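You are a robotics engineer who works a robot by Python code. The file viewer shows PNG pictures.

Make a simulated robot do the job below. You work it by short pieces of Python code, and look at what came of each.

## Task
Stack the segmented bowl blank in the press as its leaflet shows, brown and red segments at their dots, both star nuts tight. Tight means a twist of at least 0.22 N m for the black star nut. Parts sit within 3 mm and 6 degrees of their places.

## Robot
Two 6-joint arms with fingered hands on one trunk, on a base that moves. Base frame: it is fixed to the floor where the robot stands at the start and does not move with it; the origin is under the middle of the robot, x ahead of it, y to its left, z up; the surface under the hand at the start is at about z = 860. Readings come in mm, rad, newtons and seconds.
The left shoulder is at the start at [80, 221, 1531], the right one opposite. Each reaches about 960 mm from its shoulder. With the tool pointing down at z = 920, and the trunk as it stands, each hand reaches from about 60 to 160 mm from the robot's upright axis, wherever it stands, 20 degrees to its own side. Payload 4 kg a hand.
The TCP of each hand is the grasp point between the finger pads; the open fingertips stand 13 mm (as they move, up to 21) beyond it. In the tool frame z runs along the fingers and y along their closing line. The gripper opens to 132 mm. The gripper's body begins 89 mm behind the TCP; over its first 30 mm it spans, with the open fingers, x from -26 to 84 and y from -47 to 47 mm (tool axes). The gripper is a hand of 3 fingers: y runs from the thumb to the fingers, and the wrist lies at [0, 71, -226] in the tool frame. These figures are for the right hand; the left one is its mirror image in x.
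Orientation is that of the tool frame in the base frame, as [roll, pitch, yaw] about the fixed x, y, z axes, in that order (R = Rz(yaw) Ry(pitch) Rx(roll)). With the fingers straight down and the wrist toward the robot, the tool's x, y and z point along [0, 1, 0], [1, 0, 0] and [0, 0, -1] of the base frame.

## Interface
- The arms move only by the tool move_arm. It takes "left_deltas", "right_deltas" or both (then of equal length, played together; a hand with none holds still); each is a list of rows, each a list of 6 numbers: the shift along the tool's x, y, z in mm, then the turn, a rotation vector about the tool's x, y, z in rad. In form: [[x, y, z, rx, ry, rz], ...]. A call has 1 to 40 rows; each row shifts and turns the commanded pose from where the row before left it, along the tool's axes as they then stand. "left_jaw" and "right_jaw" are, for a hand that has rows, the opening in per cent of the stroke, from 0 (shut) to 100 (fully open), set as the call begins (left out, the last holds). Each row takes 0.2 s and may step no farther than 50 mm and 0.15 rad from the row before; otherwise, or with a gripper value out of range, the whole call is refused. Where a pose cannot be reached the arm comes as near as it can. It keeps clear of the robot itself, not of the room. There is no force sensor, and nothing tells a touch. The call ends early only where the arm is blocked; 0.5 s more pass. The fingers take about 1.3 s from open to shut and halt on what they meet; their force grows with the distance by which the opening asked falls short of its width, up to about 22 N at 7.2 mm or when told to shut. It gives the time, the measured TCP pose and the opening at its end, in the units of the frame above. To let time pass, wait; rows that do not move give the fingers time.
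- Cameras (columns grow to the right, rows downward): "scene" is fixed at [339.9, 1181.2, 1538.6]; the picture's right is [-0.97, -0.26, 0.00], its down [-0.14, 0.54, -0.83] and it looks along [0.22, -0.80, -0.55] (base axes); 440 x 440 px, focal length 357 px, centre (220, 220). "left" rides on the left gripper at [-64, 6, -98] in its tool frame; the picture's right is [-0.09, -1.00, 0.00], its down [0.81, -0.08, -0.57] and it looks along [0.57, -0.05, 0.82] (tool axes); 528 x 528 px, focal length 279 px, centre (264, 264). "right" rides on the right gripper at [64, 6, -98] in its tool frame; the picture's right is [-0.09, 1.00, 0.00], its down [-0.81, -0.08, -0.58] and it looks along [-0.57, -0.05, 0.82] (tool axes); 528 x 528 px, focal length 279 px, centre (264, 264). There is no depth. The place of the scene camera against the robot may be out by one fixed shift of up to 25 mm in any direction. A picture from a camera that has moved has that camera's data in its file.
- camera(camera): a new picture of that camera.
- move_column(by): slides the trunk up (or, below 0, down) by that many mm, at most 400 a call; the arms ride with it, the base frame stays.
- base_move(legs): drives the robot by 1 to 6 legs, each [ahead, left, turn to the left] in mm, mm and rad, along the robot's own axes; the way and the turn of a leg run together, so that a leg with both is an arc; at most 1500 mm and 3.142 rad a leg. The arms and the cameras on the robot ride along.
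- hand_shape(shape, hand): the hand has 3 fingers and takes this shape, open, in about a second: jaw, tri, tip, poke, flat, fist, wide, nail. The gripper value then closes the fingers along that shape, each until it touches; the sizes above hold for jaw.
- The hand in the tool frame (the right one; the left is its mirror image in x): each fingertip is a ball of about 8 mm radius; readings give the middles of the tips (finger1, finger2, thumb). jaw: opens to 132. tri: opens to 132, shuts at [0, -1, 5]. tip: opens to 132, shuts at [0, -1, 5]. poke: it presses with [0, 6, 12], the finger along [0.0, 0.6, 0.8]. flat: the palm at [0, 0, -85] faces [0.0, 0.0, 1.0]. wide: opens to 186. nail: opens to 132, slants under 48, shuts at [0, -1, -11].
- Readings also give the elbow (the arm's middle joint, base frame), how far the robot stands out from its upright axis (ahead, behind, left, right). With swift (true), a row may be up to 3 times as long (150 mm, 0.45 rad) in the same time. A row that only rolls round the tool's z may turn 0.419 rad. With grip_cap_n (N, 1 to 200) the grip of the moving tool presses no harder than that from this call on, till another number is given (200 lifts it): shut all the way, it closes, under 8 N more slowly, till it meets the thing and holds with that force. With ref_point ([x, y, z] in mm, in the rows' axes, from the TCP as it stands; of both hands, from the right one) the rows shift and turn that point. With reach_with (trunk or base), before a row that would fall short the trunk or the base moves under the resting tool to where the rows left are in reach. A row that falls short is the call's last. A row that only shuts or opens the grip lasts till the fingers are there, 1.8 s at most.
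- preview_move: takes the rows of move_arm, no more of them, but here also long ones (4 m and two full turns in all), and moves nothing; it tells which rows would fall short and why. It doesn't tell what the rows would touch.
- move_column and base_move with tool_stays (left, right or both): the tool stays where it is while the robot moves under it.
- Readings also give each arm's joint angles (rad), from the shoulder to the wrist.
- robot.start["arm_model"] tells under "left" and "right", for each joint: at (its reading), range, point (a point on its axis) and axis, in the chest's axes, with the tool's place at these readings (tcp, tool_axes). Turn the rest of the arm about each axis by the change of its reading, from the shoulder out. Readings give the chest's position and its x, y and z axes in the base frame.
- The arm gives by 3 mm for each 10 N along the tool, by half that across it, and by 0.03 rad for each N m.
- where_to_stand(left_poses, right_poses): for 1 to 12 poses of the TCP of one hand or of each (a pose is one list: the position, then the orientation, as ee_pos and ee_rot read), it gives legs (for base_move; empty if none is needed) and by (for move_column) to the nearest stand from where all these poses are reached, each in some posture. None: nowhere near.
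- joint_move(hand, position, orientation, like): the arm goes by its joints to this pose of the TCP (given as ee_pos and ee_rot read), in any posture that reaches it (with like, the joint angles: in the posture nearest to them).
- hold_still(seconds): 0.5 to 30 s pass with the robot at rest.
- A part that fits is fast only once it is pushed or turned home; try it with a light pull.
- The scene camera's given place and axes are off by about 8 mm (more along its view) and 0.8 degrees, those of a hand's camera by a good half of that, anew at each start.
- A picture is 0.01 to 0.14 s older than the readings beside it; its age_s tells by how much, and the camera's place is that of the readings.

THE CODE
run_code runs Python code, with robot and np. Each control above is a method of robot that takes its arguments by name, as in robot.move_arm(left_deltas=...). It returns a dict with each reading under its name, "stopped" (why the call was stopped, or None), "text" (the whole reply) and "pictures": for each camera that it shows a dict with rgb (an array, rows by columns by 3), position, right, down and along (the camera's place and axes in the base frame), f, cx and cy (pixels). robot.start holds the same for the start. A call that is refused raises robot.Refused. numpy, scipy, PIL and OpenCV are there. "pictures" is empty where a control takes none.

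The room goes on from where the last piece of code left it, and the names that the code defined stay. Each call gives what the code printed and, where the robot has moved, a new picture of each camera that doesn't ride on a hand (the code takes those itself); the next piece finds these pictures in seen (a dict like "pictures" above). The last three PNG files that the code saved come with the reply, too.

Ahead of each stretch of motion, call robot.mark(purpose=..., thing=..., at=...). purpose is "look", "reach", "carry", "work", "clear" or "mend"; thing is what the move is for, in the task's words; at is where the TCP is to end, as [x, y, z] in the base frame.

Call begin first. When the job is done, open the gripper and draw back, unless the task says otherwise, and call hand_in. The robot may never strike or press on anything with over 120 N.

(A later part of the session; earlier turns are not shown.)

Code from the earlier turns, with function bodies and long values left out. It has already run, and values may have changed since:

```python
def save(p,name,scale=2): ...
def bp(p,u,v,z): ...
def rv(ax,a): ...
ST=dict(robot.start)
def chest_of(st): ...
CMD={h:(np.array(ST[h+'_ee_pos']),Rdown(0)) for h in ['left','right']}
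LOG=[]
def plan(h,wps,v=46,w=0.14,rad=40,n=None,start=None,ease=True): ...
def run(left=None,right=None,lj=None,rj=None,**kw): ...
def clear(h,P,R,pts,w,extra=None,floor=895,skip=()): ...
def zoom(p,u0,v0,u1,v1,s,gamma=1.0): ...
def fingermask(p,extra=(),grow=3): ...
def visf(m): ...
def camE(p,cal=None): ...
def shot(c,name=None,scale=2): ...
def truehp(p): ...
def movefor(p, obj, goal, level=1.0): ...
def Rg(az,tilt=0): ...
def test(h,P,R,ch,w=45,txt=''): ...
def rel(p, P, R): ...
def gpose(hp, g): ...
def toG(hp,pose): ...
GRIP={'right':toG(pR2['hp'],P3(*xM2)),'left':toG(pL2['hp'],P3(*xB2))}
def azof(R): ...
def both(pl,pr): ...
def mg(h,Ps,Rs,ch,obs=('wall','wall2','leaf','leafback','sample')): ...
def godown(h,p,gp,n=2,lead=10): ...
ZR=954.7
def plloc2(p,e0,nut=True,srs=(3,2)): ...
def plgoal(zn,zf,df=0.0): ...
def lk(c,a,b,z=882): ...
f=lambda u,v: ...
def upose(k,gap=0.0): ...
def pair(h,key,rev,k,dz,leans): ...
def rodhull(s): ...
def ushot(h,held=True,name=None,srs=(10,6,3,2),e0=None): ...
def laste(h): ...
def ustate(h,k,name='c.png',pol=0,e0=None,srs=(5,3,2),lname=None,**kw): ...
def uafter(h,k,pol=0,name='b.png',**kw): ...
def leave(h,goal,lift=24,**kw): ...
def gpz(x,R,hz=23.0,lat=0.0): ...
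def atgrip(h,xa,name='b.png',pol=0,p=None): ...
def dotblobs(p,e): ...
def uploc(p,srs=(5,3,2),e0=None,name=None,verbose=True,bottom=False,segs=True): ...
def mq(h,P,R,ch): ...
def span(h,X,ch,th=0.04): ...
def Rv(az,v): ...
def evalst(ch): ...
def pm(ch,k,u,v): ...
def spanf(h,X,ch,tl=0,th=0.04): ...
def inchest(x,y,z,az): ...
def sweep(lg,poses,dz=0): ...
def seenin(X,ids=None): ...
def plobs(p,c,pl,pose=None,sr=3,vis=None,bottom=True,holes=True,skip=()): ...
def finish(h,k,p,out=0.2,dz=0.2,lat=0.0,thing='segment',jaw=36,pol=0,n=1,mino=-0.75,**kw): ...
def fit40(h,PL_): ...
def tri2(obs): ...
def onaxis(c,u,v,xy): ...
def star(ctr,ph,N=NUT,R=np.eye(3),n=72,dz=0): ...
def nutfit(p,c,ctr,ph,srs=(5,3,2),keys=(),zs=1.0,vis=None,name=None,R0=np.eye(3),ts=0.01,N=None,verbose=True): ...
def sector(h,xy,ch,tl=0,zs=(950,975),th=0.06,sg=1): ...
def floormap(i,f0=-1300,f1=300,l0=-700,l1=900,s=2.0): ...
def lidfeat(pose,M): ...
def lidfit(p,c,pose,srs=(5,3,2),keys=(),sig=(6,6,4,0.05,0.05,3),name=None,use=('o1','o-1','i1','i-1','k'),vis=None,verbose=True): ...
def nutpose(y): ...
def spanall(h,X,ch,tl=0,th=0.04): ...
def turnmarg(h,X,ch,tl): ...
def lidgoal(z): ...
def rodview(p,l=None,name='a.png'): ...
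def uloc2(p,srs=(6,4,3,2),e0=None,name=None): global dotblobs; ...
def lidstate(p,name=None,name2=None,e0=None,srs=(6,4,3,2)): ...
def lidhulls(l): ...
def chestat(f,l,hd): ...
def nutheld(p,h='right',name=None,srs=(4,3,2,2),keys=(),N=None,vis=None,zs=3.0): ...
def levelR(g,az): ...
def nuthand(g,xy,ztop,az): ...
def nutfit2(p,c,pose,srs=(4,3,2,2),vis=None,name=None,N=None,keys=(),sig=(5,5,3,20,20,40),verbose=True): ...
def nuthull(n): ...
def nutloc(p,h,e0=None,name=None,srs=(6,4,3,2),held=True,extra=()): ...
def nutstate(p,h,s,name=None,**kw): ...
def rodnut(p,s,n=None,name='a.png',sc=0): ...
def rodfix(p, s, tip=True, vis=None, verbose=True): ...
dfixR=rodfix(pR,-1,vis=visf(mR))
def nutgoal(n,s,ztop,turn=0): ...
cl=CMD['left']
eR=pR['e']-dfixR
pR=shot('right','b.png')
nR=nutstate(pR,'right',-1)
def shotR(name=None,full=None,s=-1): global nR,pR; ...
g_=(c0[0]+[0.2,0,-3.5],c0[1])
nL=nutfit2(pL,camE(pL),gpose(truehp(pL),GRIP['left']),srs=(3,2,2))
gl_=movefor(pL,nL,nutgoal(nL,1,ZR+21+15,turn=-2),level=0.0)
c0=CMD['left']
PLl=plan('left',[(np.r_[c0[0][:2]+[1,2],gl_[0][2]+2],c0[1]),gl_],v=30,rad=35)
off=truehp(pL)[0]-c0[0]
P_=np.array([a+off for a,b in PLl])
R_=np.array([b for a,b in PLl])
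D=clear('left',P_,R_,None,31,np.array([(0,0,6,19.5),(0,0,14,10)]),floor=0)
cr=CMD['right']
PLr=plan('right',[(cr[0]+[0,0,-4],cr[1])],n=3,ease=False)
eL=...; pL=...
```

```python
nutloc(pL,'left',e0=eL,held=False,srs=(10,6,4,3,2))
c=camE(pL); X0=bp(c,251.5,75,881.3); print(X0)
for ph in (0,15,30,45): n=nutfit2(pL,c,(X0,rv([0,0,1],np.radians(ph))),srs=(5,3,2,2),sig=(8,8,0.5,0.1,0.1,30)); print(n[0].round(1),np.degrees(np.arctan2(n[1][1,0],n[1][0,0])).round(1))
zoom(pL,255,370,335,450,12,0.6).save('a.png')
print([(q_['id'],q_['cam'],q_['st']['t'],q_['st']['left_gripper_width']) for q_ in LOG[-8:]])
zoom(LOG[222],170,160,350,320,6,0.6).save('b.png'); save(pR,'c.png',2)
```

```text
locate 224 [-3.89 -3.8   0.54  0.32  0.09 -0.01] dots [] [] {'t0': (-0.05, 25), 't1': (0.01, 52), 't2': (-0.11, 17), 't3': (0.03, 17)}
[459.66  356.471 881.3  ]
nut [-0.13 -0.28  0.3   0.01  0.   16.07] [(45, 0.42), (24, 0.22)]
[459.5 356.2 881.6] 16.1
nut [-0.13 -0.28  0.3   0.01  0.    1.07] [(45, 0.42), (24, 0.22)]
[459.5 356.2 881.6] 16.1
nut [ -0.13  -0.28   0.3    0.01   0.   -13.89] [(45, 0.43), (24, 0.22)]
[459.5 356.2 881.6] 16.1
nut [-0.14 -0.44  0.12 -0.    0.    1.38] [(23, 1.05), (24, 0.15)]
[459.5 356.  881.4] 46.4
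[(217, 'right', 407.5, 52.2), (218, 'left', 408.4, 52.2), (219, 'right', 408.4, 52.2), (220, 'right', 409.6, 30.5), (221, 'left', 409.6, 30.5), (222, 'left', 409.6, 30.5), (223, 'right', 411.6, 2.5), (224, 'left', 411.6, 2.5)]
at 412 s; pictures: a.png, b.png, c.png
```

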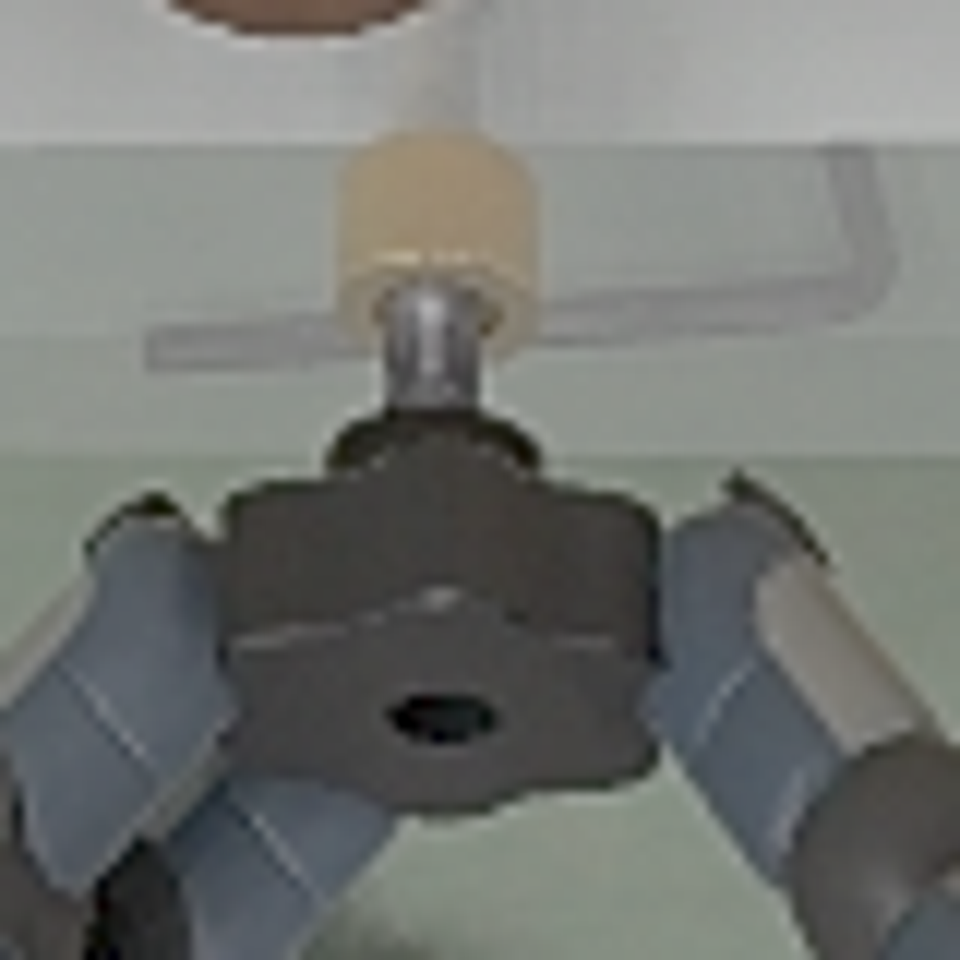

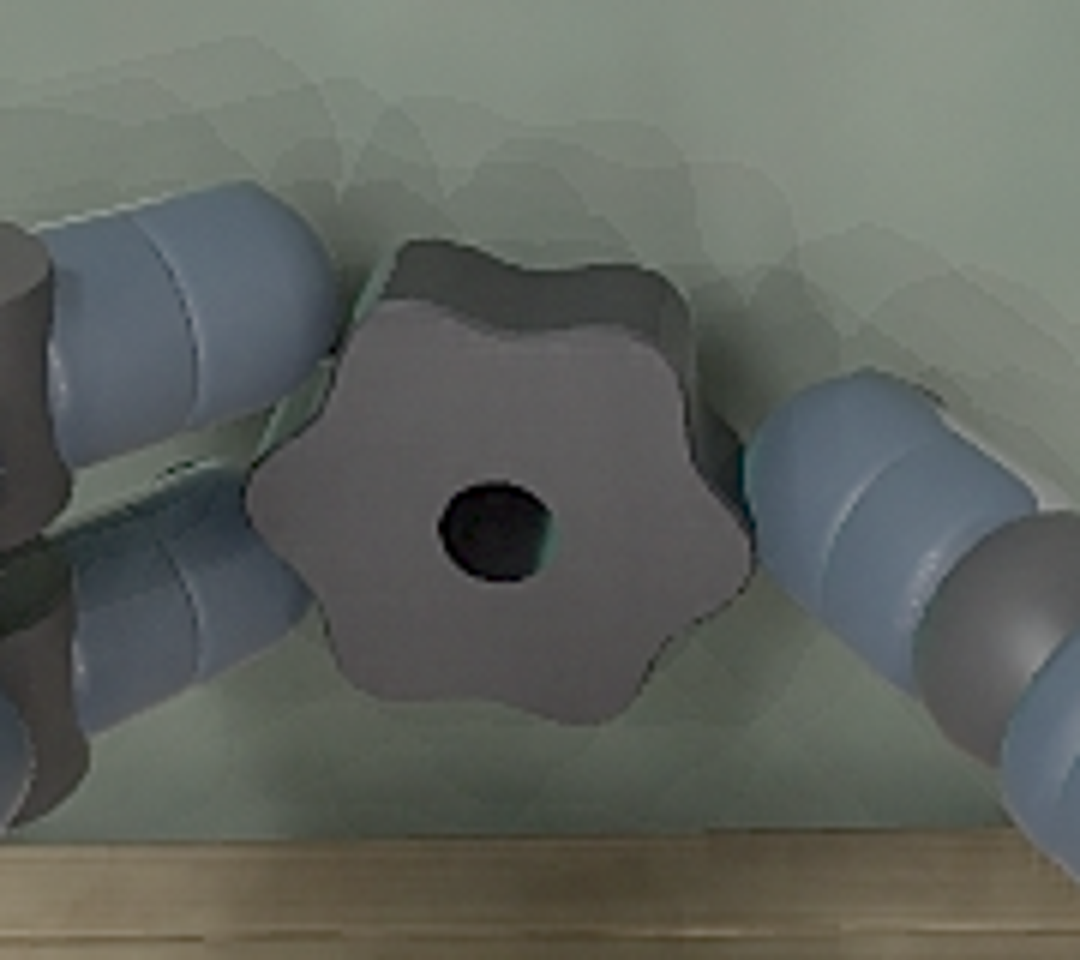

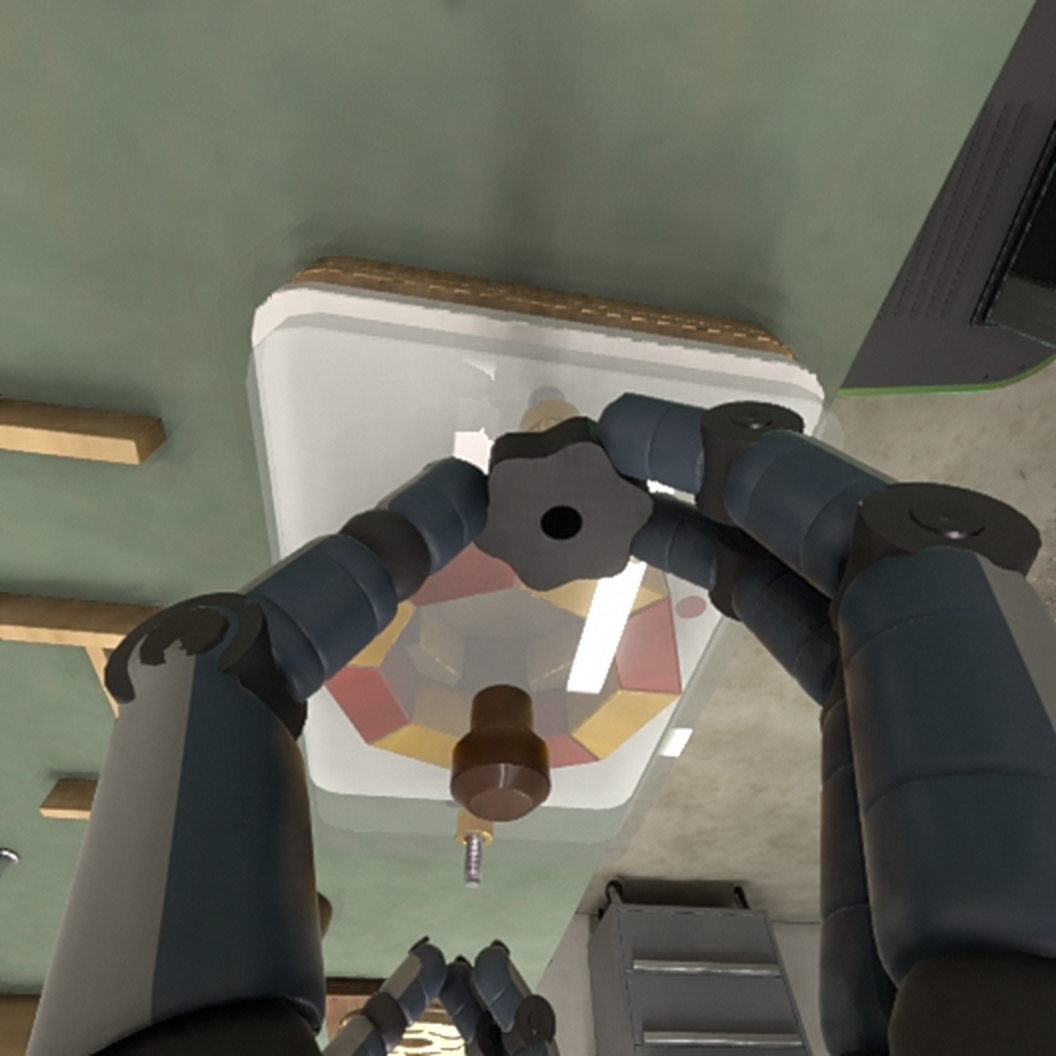

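```python
N1P=np.array([459.5,356.2,881.3]); N1ph=16.1
def turnposes(c0,gpt,deg,dz,w=0.14,n=None,ease=True,dxy=(0,0)):
    # turn the commanded pose about the upright through the tool point gpt (deg<0: clockwise from above)
    X=c0[0]+c0[1]@gpt; T=abs(np.radians(deg))/w; N=n or int(np.ceil(T+(1 if ease else 0))); wt=np.ones(N)
    if ease and N>=3: wt[0]=wt[-1]=0.5
    out=[]
    for f in np.cumsum(wt)/wt.sum():
        M=rv([0,0,1],np.radians(deg)*f); out.append((X+M@(c0[0]-X)+np.r_[dxy,dz]*f,M@c0[1]))
    return out
gaxR=GRIP['right'][0]+[0,0,6]
PLr=turnposes(CMD['right'],gaxR,-120,-1.5); N=len(PLr)
RL=Rg(144,-5); hovL=rel(pL,N1P+[0,0,28],RL); c0=CMD['left']
PLl=plan('left',[(np.r_[hovL[0][:2]+[1,3],c0[0][2]-2],hovL[1]),hovL],v=22,rad=35)
off=truehp(pL)[0]-c0[0]; P_=np.array([a+off for a,b in PLl]); R_=np.array([b for a,b in PLl]); D=clear('left',P_,R_,None,52,floor=0)
print([np.round(p_) for p_ in P_],{k:v.min(1).round() for k,v in D.items() if v.min()<25})
print(mg('right',[a+[-4,4.5,8] for a,b in PLr],[b for a,b in PLr],chest_of(ST)).round(2))
if both(PLl,PLr):
    robot.mark(purpose='mend',thing='black star nut',at=[459.5,356,909])
    z0=nR[0][2]; run(left=PLl,right=PLr,lj=52/1.86)
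    shotR('a.png','c.png')
    eL=pL['e'].copy(); pL=shot('left','b.png')
```

```text
[array([442., 306., 989.]), array([449., 327., 988.]), array([456., 347., 982.]), array([460., 357., 964.]), array([460., 357., 942.]), array([460., 357., 920.]), array([460., 356., 909.])] {'plate': array([68., 68., 66., 55., 39., 27., 23.]), 'lid': array([38., 38., 39., 34., 25., 22., 20.])}
[0.28 0.47 0.64 0.8  0.83 0.75 0.67 0.59 0.51 0.44 0.37 0.3  0.24 0.19 0.15 0.13]
rows 16 arm gap 116.0 every row is in reach
left t 416.0 pos [460.5 357.1 909. ] err [-7.4 -5.   2.1] rot err deg [-0.08 -0.24 -0.13] w 51.3 stopped None
right t 416.0 pos [343.  109.2 963.8] err [-6.2  3.   7.4] rot err deg [-0.01  0.06 -0.7 ] w 27.5 stopped None
locate 225 [ 2.51  2.25 -1.14  0.01 -0.01  0.05] dots [] [] {'t0': (-0.0, 7), 't2': (0.05, 17), 't3': (0.01, 34)}
nut [ 0.05 -0.13 -0.3   3.06  2.29  0.64] [(40, 0.38), (9, 1.22), (24, 0.15), (14, 0.22)]
top [349.77 111.56 964.49] bottom off rod [  0.38   0.39 -11.19] tilt [ 0.3 -2.2] phase -0.8 grip [-4.14  1.25 -1.24] [-2.7 -0.4] 140.2
right tips [[11.7, 17.7, 4.0], [-12.0, 22.2, 4.1], [-0.3, -20.0, 2.3]] w 27.5
at 416 s; pictures: scene, c.png, a.png, b.png
```

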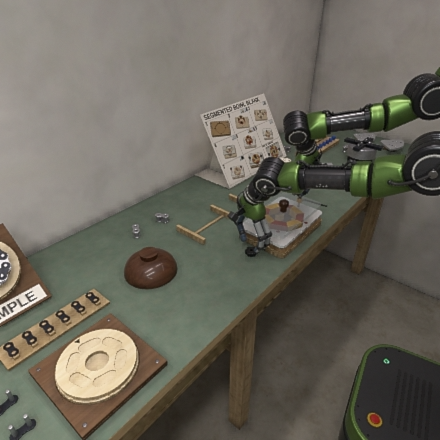

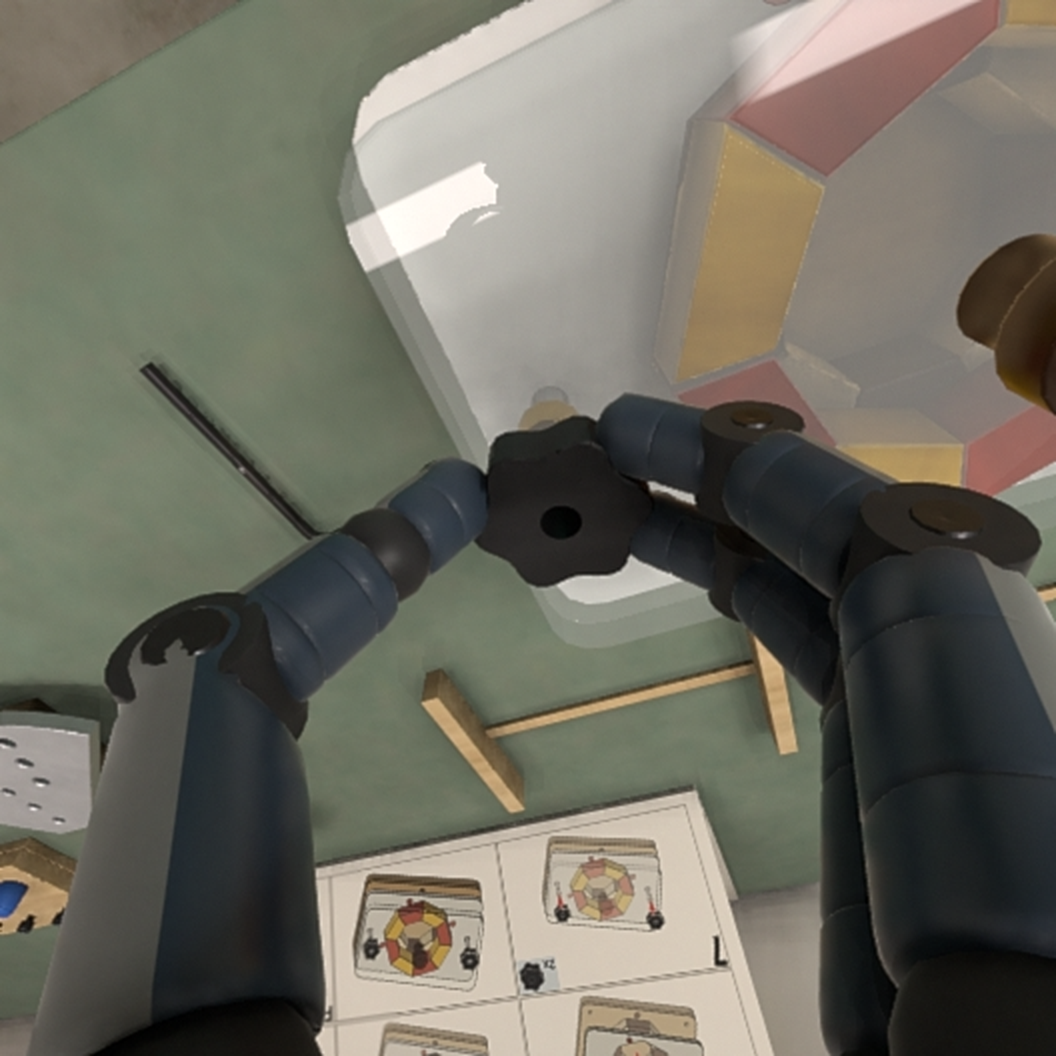

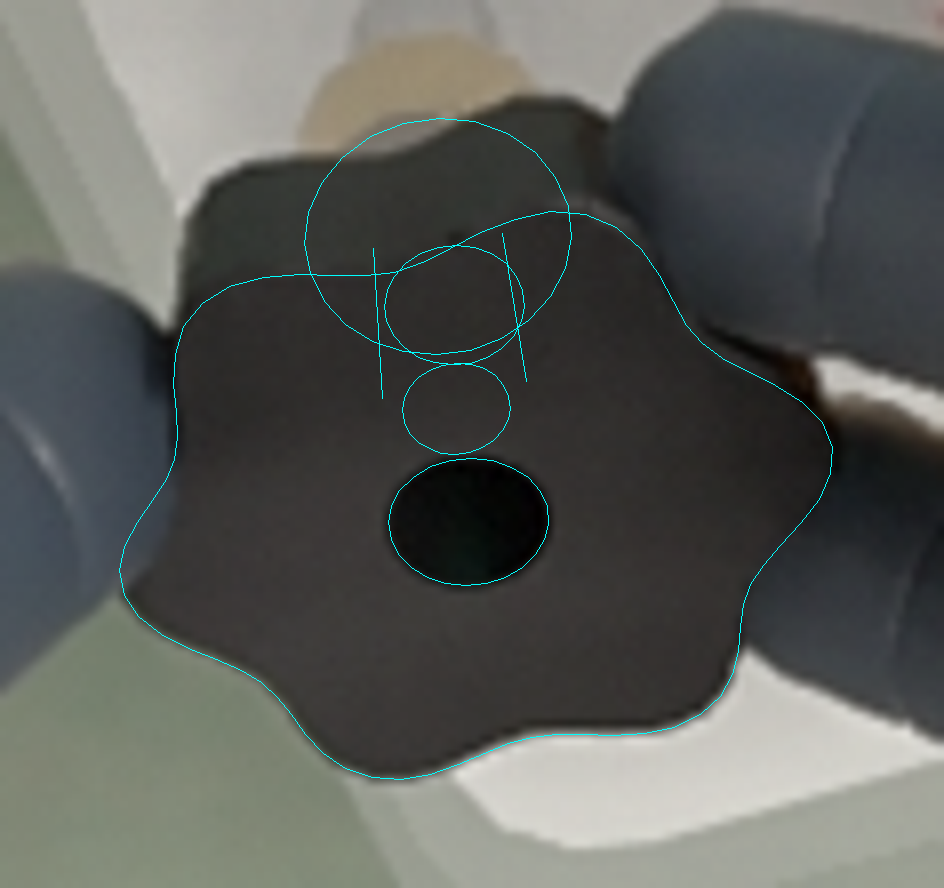

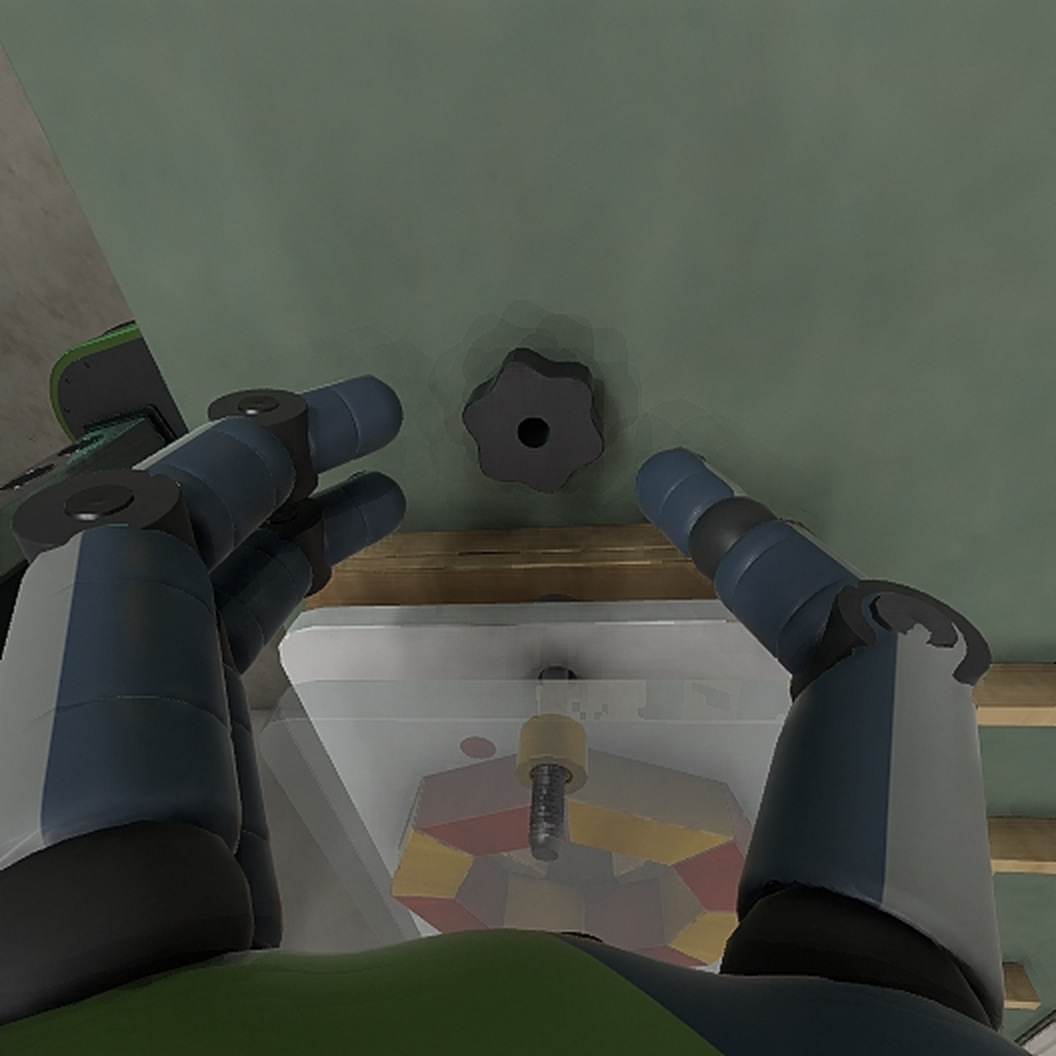

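```python
pL['e']=eL.copy()*[1,1,1,0,0,0]
nL=nutfit2(pL,camE(pL),(N1P,rv([0,0,1],np.radians(N1ph))),srs=(8,5,3,2,2),sig=(8,8,1,0.1,0.1,20)); print(nL[0])
gpL=(nL[0]-RL@np.array([0,2.0,-2.3]),RL); print(gpL[0],truehp(pL)[0])
PLl=godown('left',pL,gpL,n=3,lead=8); cr=CMD['right']; PLr=plan('right',[(cr[0]+[0,0,-3.5],cr[1])],n=4,ease=False)
robot.mark(purpose='mend',thing='black star nut',at=[float(v) for v in gpL[0]])
run(left=PLl,right=PLr)
shotR('a.png')
eL=pL['e'].copy(); pL=shot('left'); pL['e']=eL
nL=nutfit2(pL,camE(pL),nL,srs=(8,5,3,2,2),sig=(8,8,2,0.1,0.1,20),name='b.png'); GRIP['left']=toG(truehp(pL),nL); print(nL[0],GRIP['left'][0])
```

```text
nut [-1.05  1.01 -0.1   0.    0.   -0.89] [(38, 0.38), (16, 0.42), (24, 0.25), (12, 0.12)]
[458.45  357.212 881.2  ]
[459.9   356.159 878.734] [456.202 356.085 909.655]
left t 417.1 pos [465.8 358.6 877.6] err [-5.8 -3.5  1.7] rot err deg [-0.11 -0.05  0.  ] w 51.3 stopped None
right t 417.1 pos [344.  110.3 959.8] err [-5.2  4.1  6.9] rot err deg [-0.07  0.34 -0.47] w 27.7 stopped None
locate 227 [ 1.1   3.59 -0.66  0.01 -0.   -0.04] dots [] [] {'t0': (0.01, 9), 't2': (-0.01, 18), 't3': (0.01, 29)}
nut [-0.05  0.25  0.13 -1.34  0.46  0.46] [(41, 0.43), (7, 0.96), (19, 0.18), (16, 0.4)]
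top [349.58 112.56 959.78] bottom off rod [ -0.05   0.88 -15.92] tilt [ 1.  -0.8] phase -0.2 grip [-3.94  1.41 -1.38] [-2.1  0.9] 139.7
right tips [[11.7, 17.7, 4.0], [-12.0, 22.2, 4.1], [-0.3, -20.0, 2.3]] w 27.7
nut [ 1.05 -1.68  1.8  -0.01  0.    0.13] [(37, 0.35), (21, 0.74), (24, 0.31), (16, 0.22)]
[459.499 355.529 883.004] [ 0.966  2.283 -1.717]
at 417 s; pictures: scene, a.png, b.png
```

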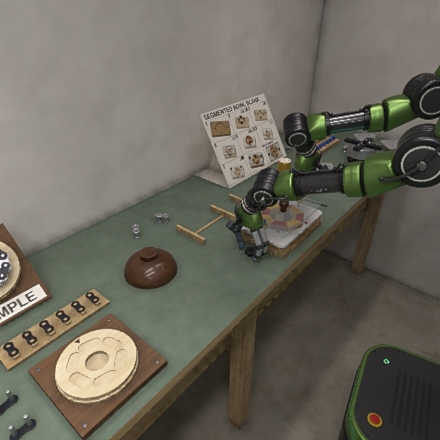

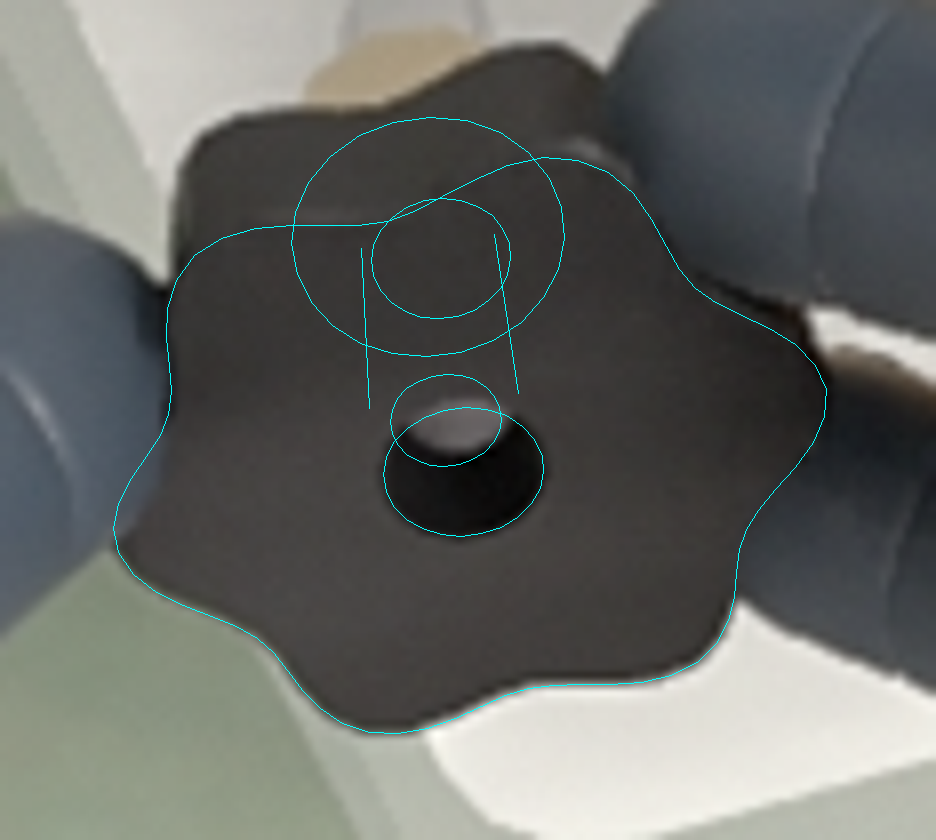

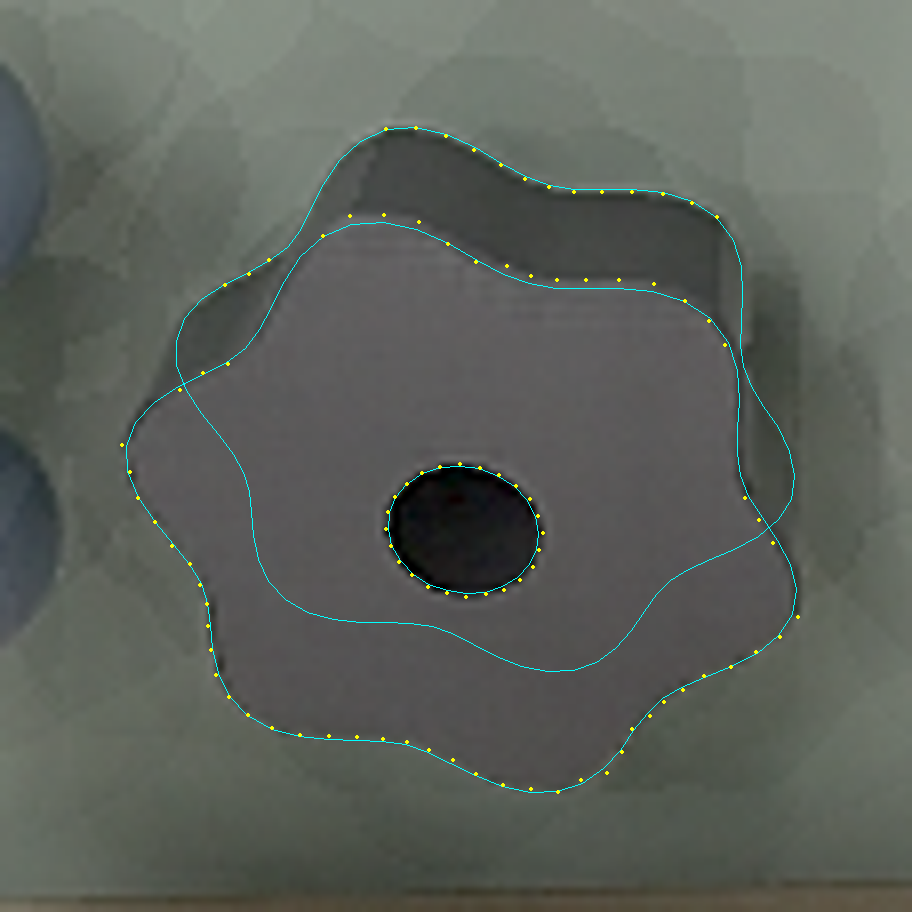

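```python
robot.mark(purpose='mend',thing='black star nut',at=[460,356,879])
run(left=[CMD['left']],lj=0)
pL=shot('left'); pL['e']=eL
nL=nutfit2(pL,camE(pL),gpose(truehp(pL),GRIP['left']),srs=(6,4,3,2,2),name='b.png'); GRIP['left']=toG(truehp(pL),nL); print(nL[0],GRIP['left'],ST['left_fingertips'])
zoom(pL,170,160,350,320,6,0.6).save('a.png')
```

```text
left t 418.7 pos [465.6 358.7 877.6] err [-6.  -3.4  1.7] rot err deg [-0.11 -0.05  0.  ] w 27.1 stopped None
nut [ 1.6  -2.4  -0.15 -1.7  -0.28 -2.11] [(40, 0.44), (21, 0.64), (24, 0.69), (16, 0.41)]
[460.876 353.172 882.803] (array([ 1.969, -0.419, -1.8  ]), array([[-0.756, -0.654, -0.017],
       [-0.652,  0.751,  0.108],
       [-0.058,  0.092, -0.994]])) [[-12.6, 16.1, 5.2], [12.3, 21.6, 4.9], [0.2, -22.7, 3.1]]
at 419 s; pictures: scene, b.png, a.png
```

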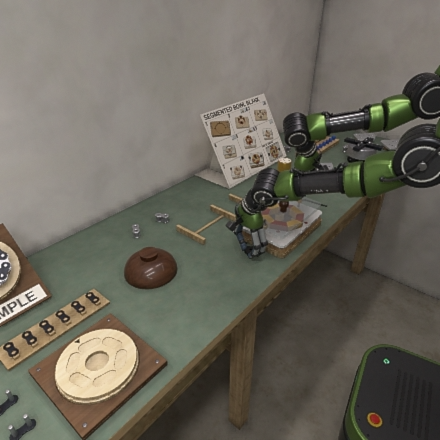

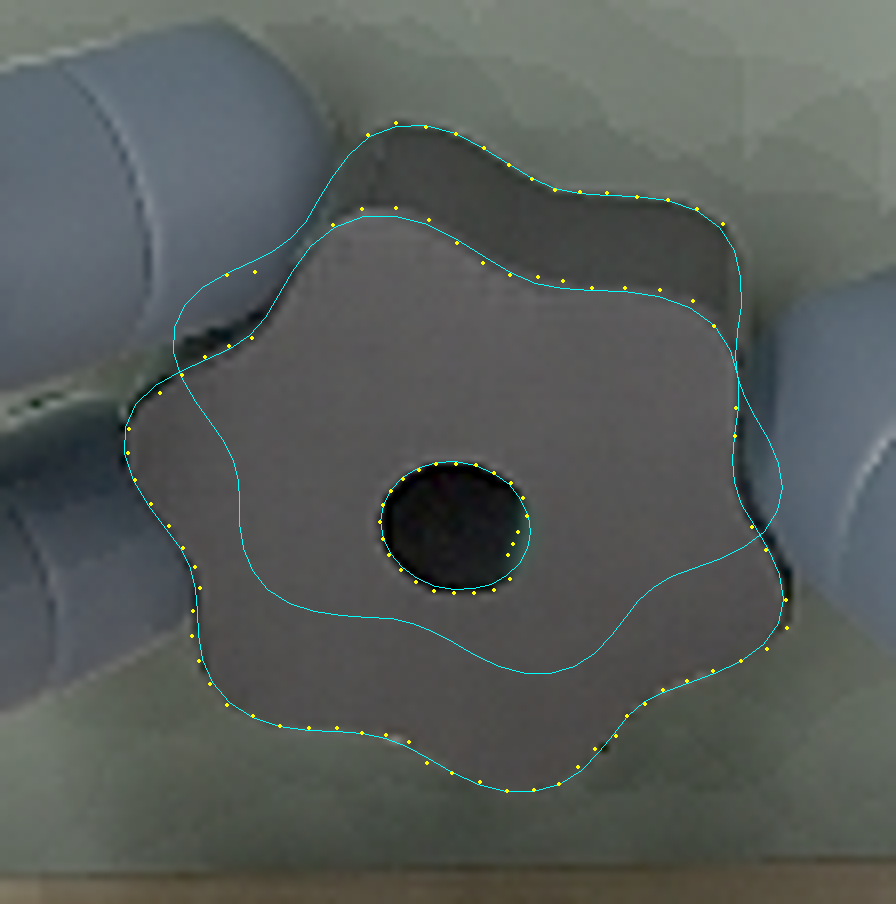

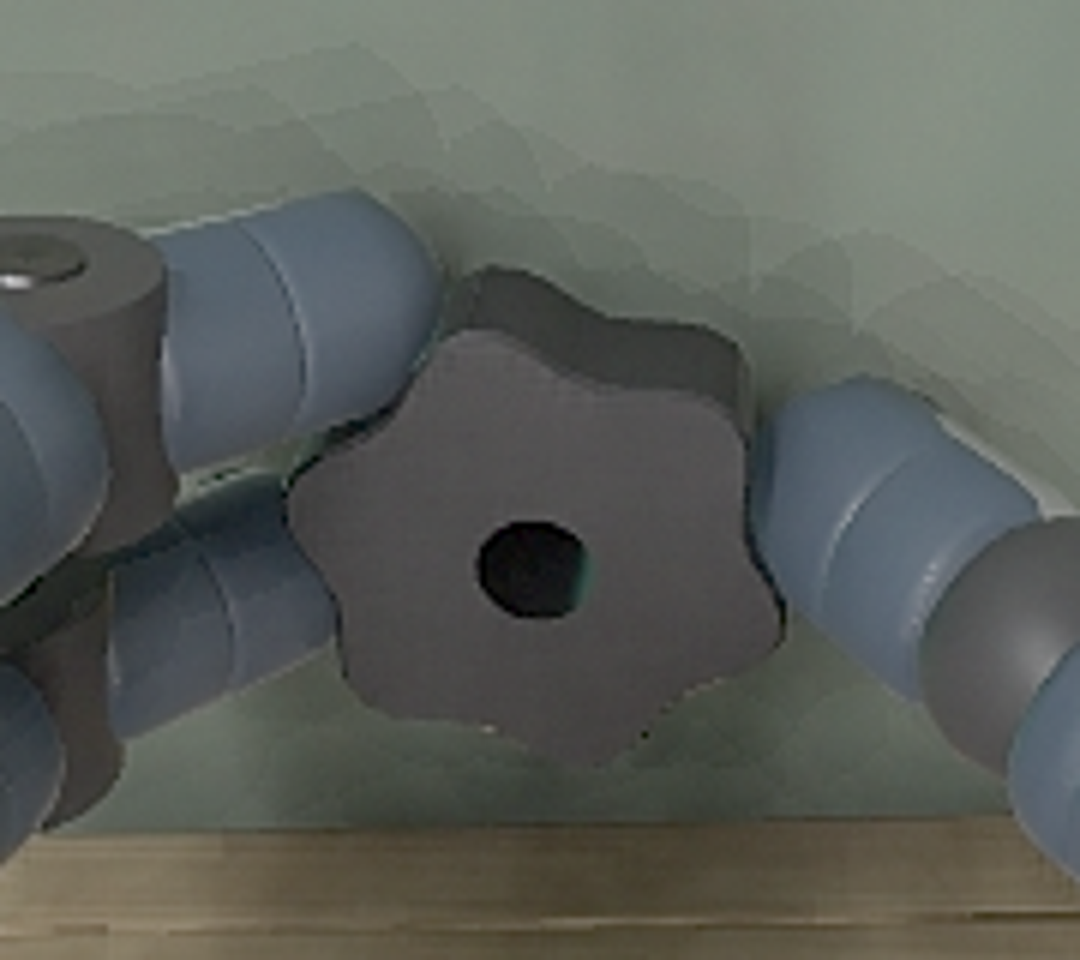

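```python
gl_=movefor(pL,nL,nutgoal(nL,1,ZR+21+15,turn=-1),level=0.0); print(gl_[0],azof(gl_[1]))
c0=CMD['left']; a=(c0[0]+[0,0,6],c0[1])
PLl=[a]+plan('left',[(np.r_[c0[0][:2]+[1,2],gl_[0][2]+2],c0[1]),gl_],v=28,rad=35,start=a)
off=truehp(pL)[0]-c0[0]; P_=np.array([a+off for a,b in PLl]); R_=np.array([b for a,b in PLl]); D=clear('left',P_,R_,None,31,np.array([(2,0,4,19.5),(2,0,12,10)]),floor=0)
print([np.round(p_) for p_ in P_],{k:v.min(1).round() for k,v in D.items() if v.min()<25})
cr=CMD['right']; PLr=plan('right',[(cr[0]+[0,-0.4,-3],cr[1])],n=3,ease=False)
if both(PLl,PLr):
    robot.mark(purpose='carry',thing='black star nut',at=[435,297,990])
    run(left=PLl,right=PLr)
    shotR('a.png')
    eL=pL['e'].copy(); pL=shot('left','b.png'); print(ST['left_fingertips']); zoom(pL,255,370,335,450,12,0.6).save('c.png')
```

```text
[445.498 306.178 983.832] 143.05646663366701
[array([462., 355., 887.]), array([462., 355., 900.]), array([462., 356., 926.]), array([462., 356., 951.]), array([461., 353., 977.]), array([452., 334., 990.]), array([441., 311., 989.]), array([435., 299., 989.])] {'rod1': array([25., 33., 38., 39., 38., 25., 11.,  9.]), 'press': array([20., 23., 37., 58., 78., 85., 84., 83.]), 'plate': array([23., 21., 24., 39., 57., 62., 60., 60.]), 'lid': array([20., 20., 21., 23., 33., 33., 31., 30.])}
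rows 8 arm gap 59.0 every row is in reach
left t 420.9 pos [439.8 303.1 988.5] err [-5.7 -3.1  4.7] rot err deg [-0.36 -0.    0.03] w 25.1 stopped None
right t 420.9 pos [344.1 110.4 959.4] err [-5.1  4.6  9.5] rot err deg [-0.1   0.22 -0.76] w 27.7 stopped None
locate 230 [ 0.82  3.09 -0.55 -0.   -0.02 -0.1 ] dots [] [] {'t0': (-0.01, 9), 't2': (0.02, 18), 't3': (-0.04, 34)}
nut [-0.07 -0.14  0.34 -0.07 -0.01  0.03] [(41, 0.48), (9, 0.64), (19, 0.17), (15, 0.35)]
top [349.4  112.48 959.64] bottom off rod [ -0.17   0.73 -16.06] tilt [ 0.8 -0.6] phase -0.5 grip [-3.98  1.27 -1.72] [-2.1  1. ] 139.7
right tips [[11.7, 17.7, 4.0], [-12.0, 22.2, 4.1], [-0.3, -20.0, 2.3]] w 27.7
[[-12.2, 11.6, 3.4], [12.2, 22.2, 6.1], [-0.5, -20.6, 2.7]]
at 421 s; pictures: scene, a.png, b.png, c.png
```

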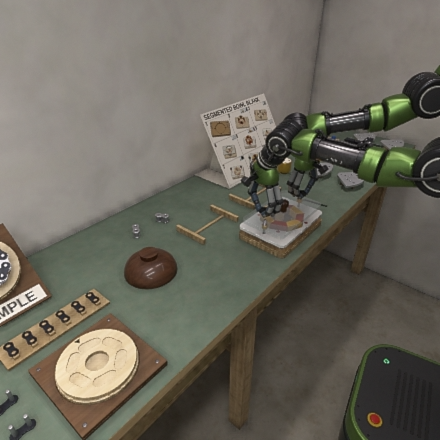

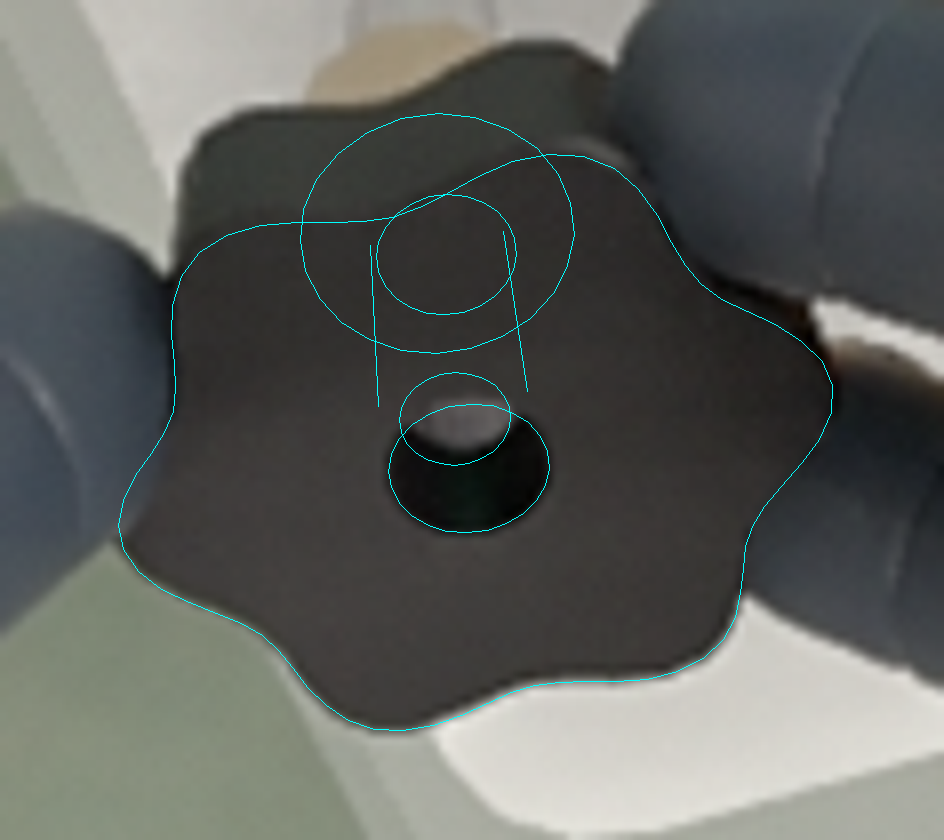

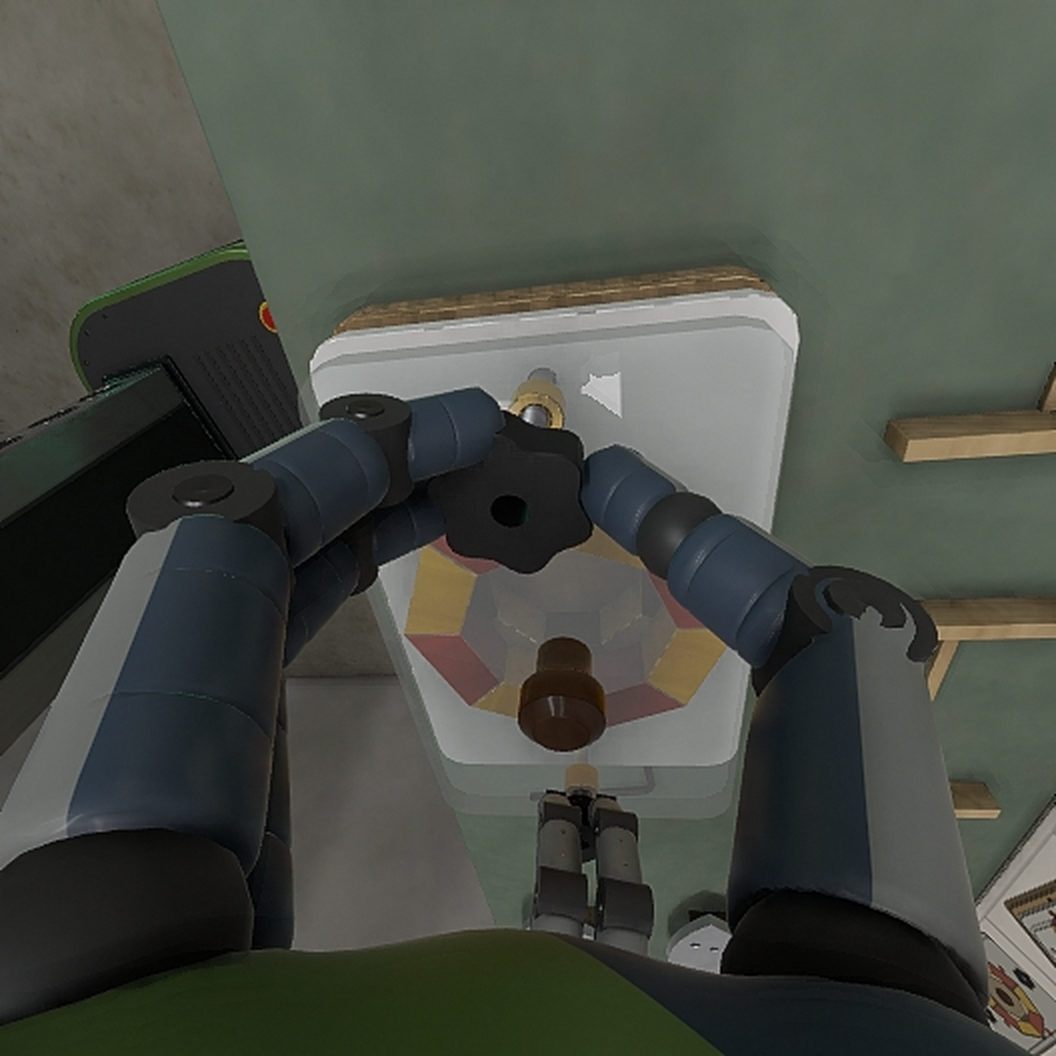

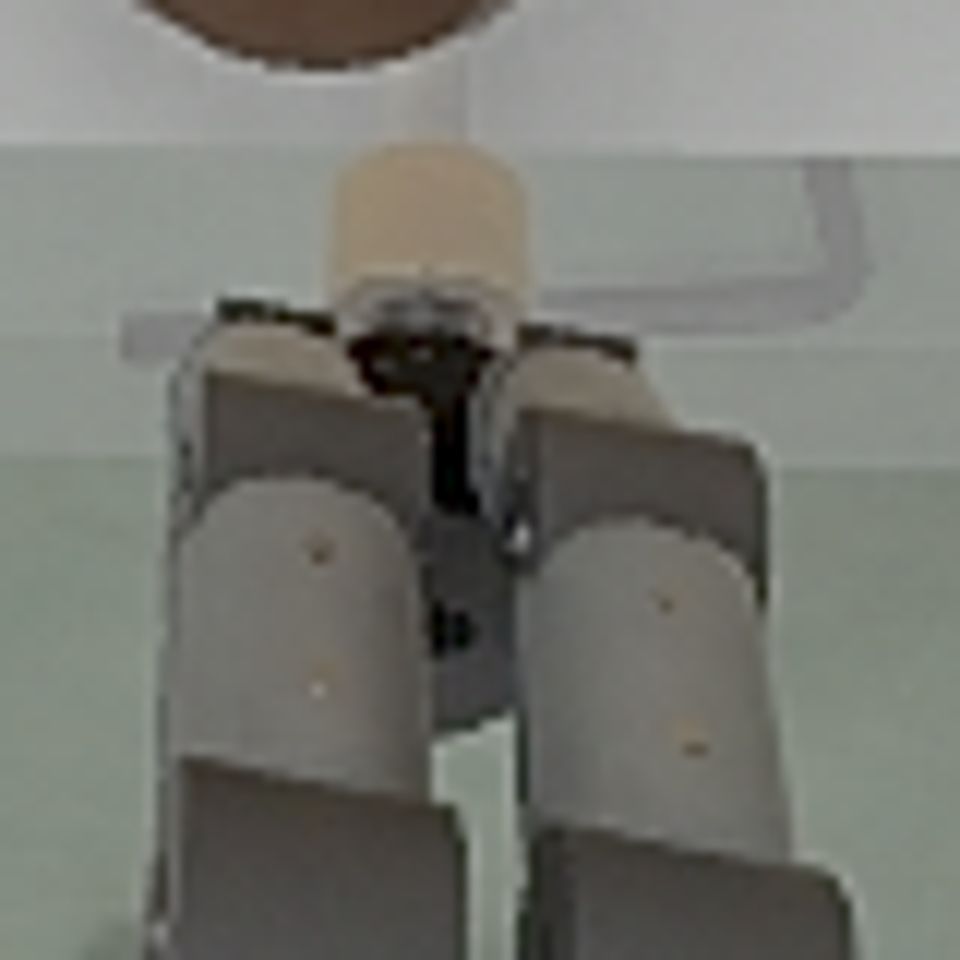

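```python
nutloc(pL,'left',e0=eL,srs=(10,6,4,3,2),name='c.png')
mL=fingermask(pL,[nuthull(gpose(pL['hp'],GRIP['left']))],grow=0); dfixL=rodfix(pL,1,tip=False,vis=visf(mL))
nL=nutstate(pL,'left',1,'b.png',srs=(6,4,3,2,2)); rodnut(pL,1,nL,'a.png')
```

```text
locate 231 [-3.4  -3.59 -0.72  0.44  0.03 -0.01] dots [] [] {'t0': (-0.02, 22), 't1': (0.02, 52), 't2': (-0.07, 22), 't3': (0.07, 19)}
rodfix [1.17 1.57] 9 0 [0, 0]
nut [-1.72  0.51 -0.01  2.87 -2.03 -0.92] [(40, 0.33), (17, 1.02), (24, 0.43), (13, 0.57)]
top [434.96 299.79 989.08] bottom off rod [ 1.07  3.08 13.4 ] tilt [-2.2 -1.4] phase 11.3 grip [ 2.6   1.25 -1.63] [2.6 6.1] -138.5
at 421 s; pictures: c.png, b.png, a.png
```

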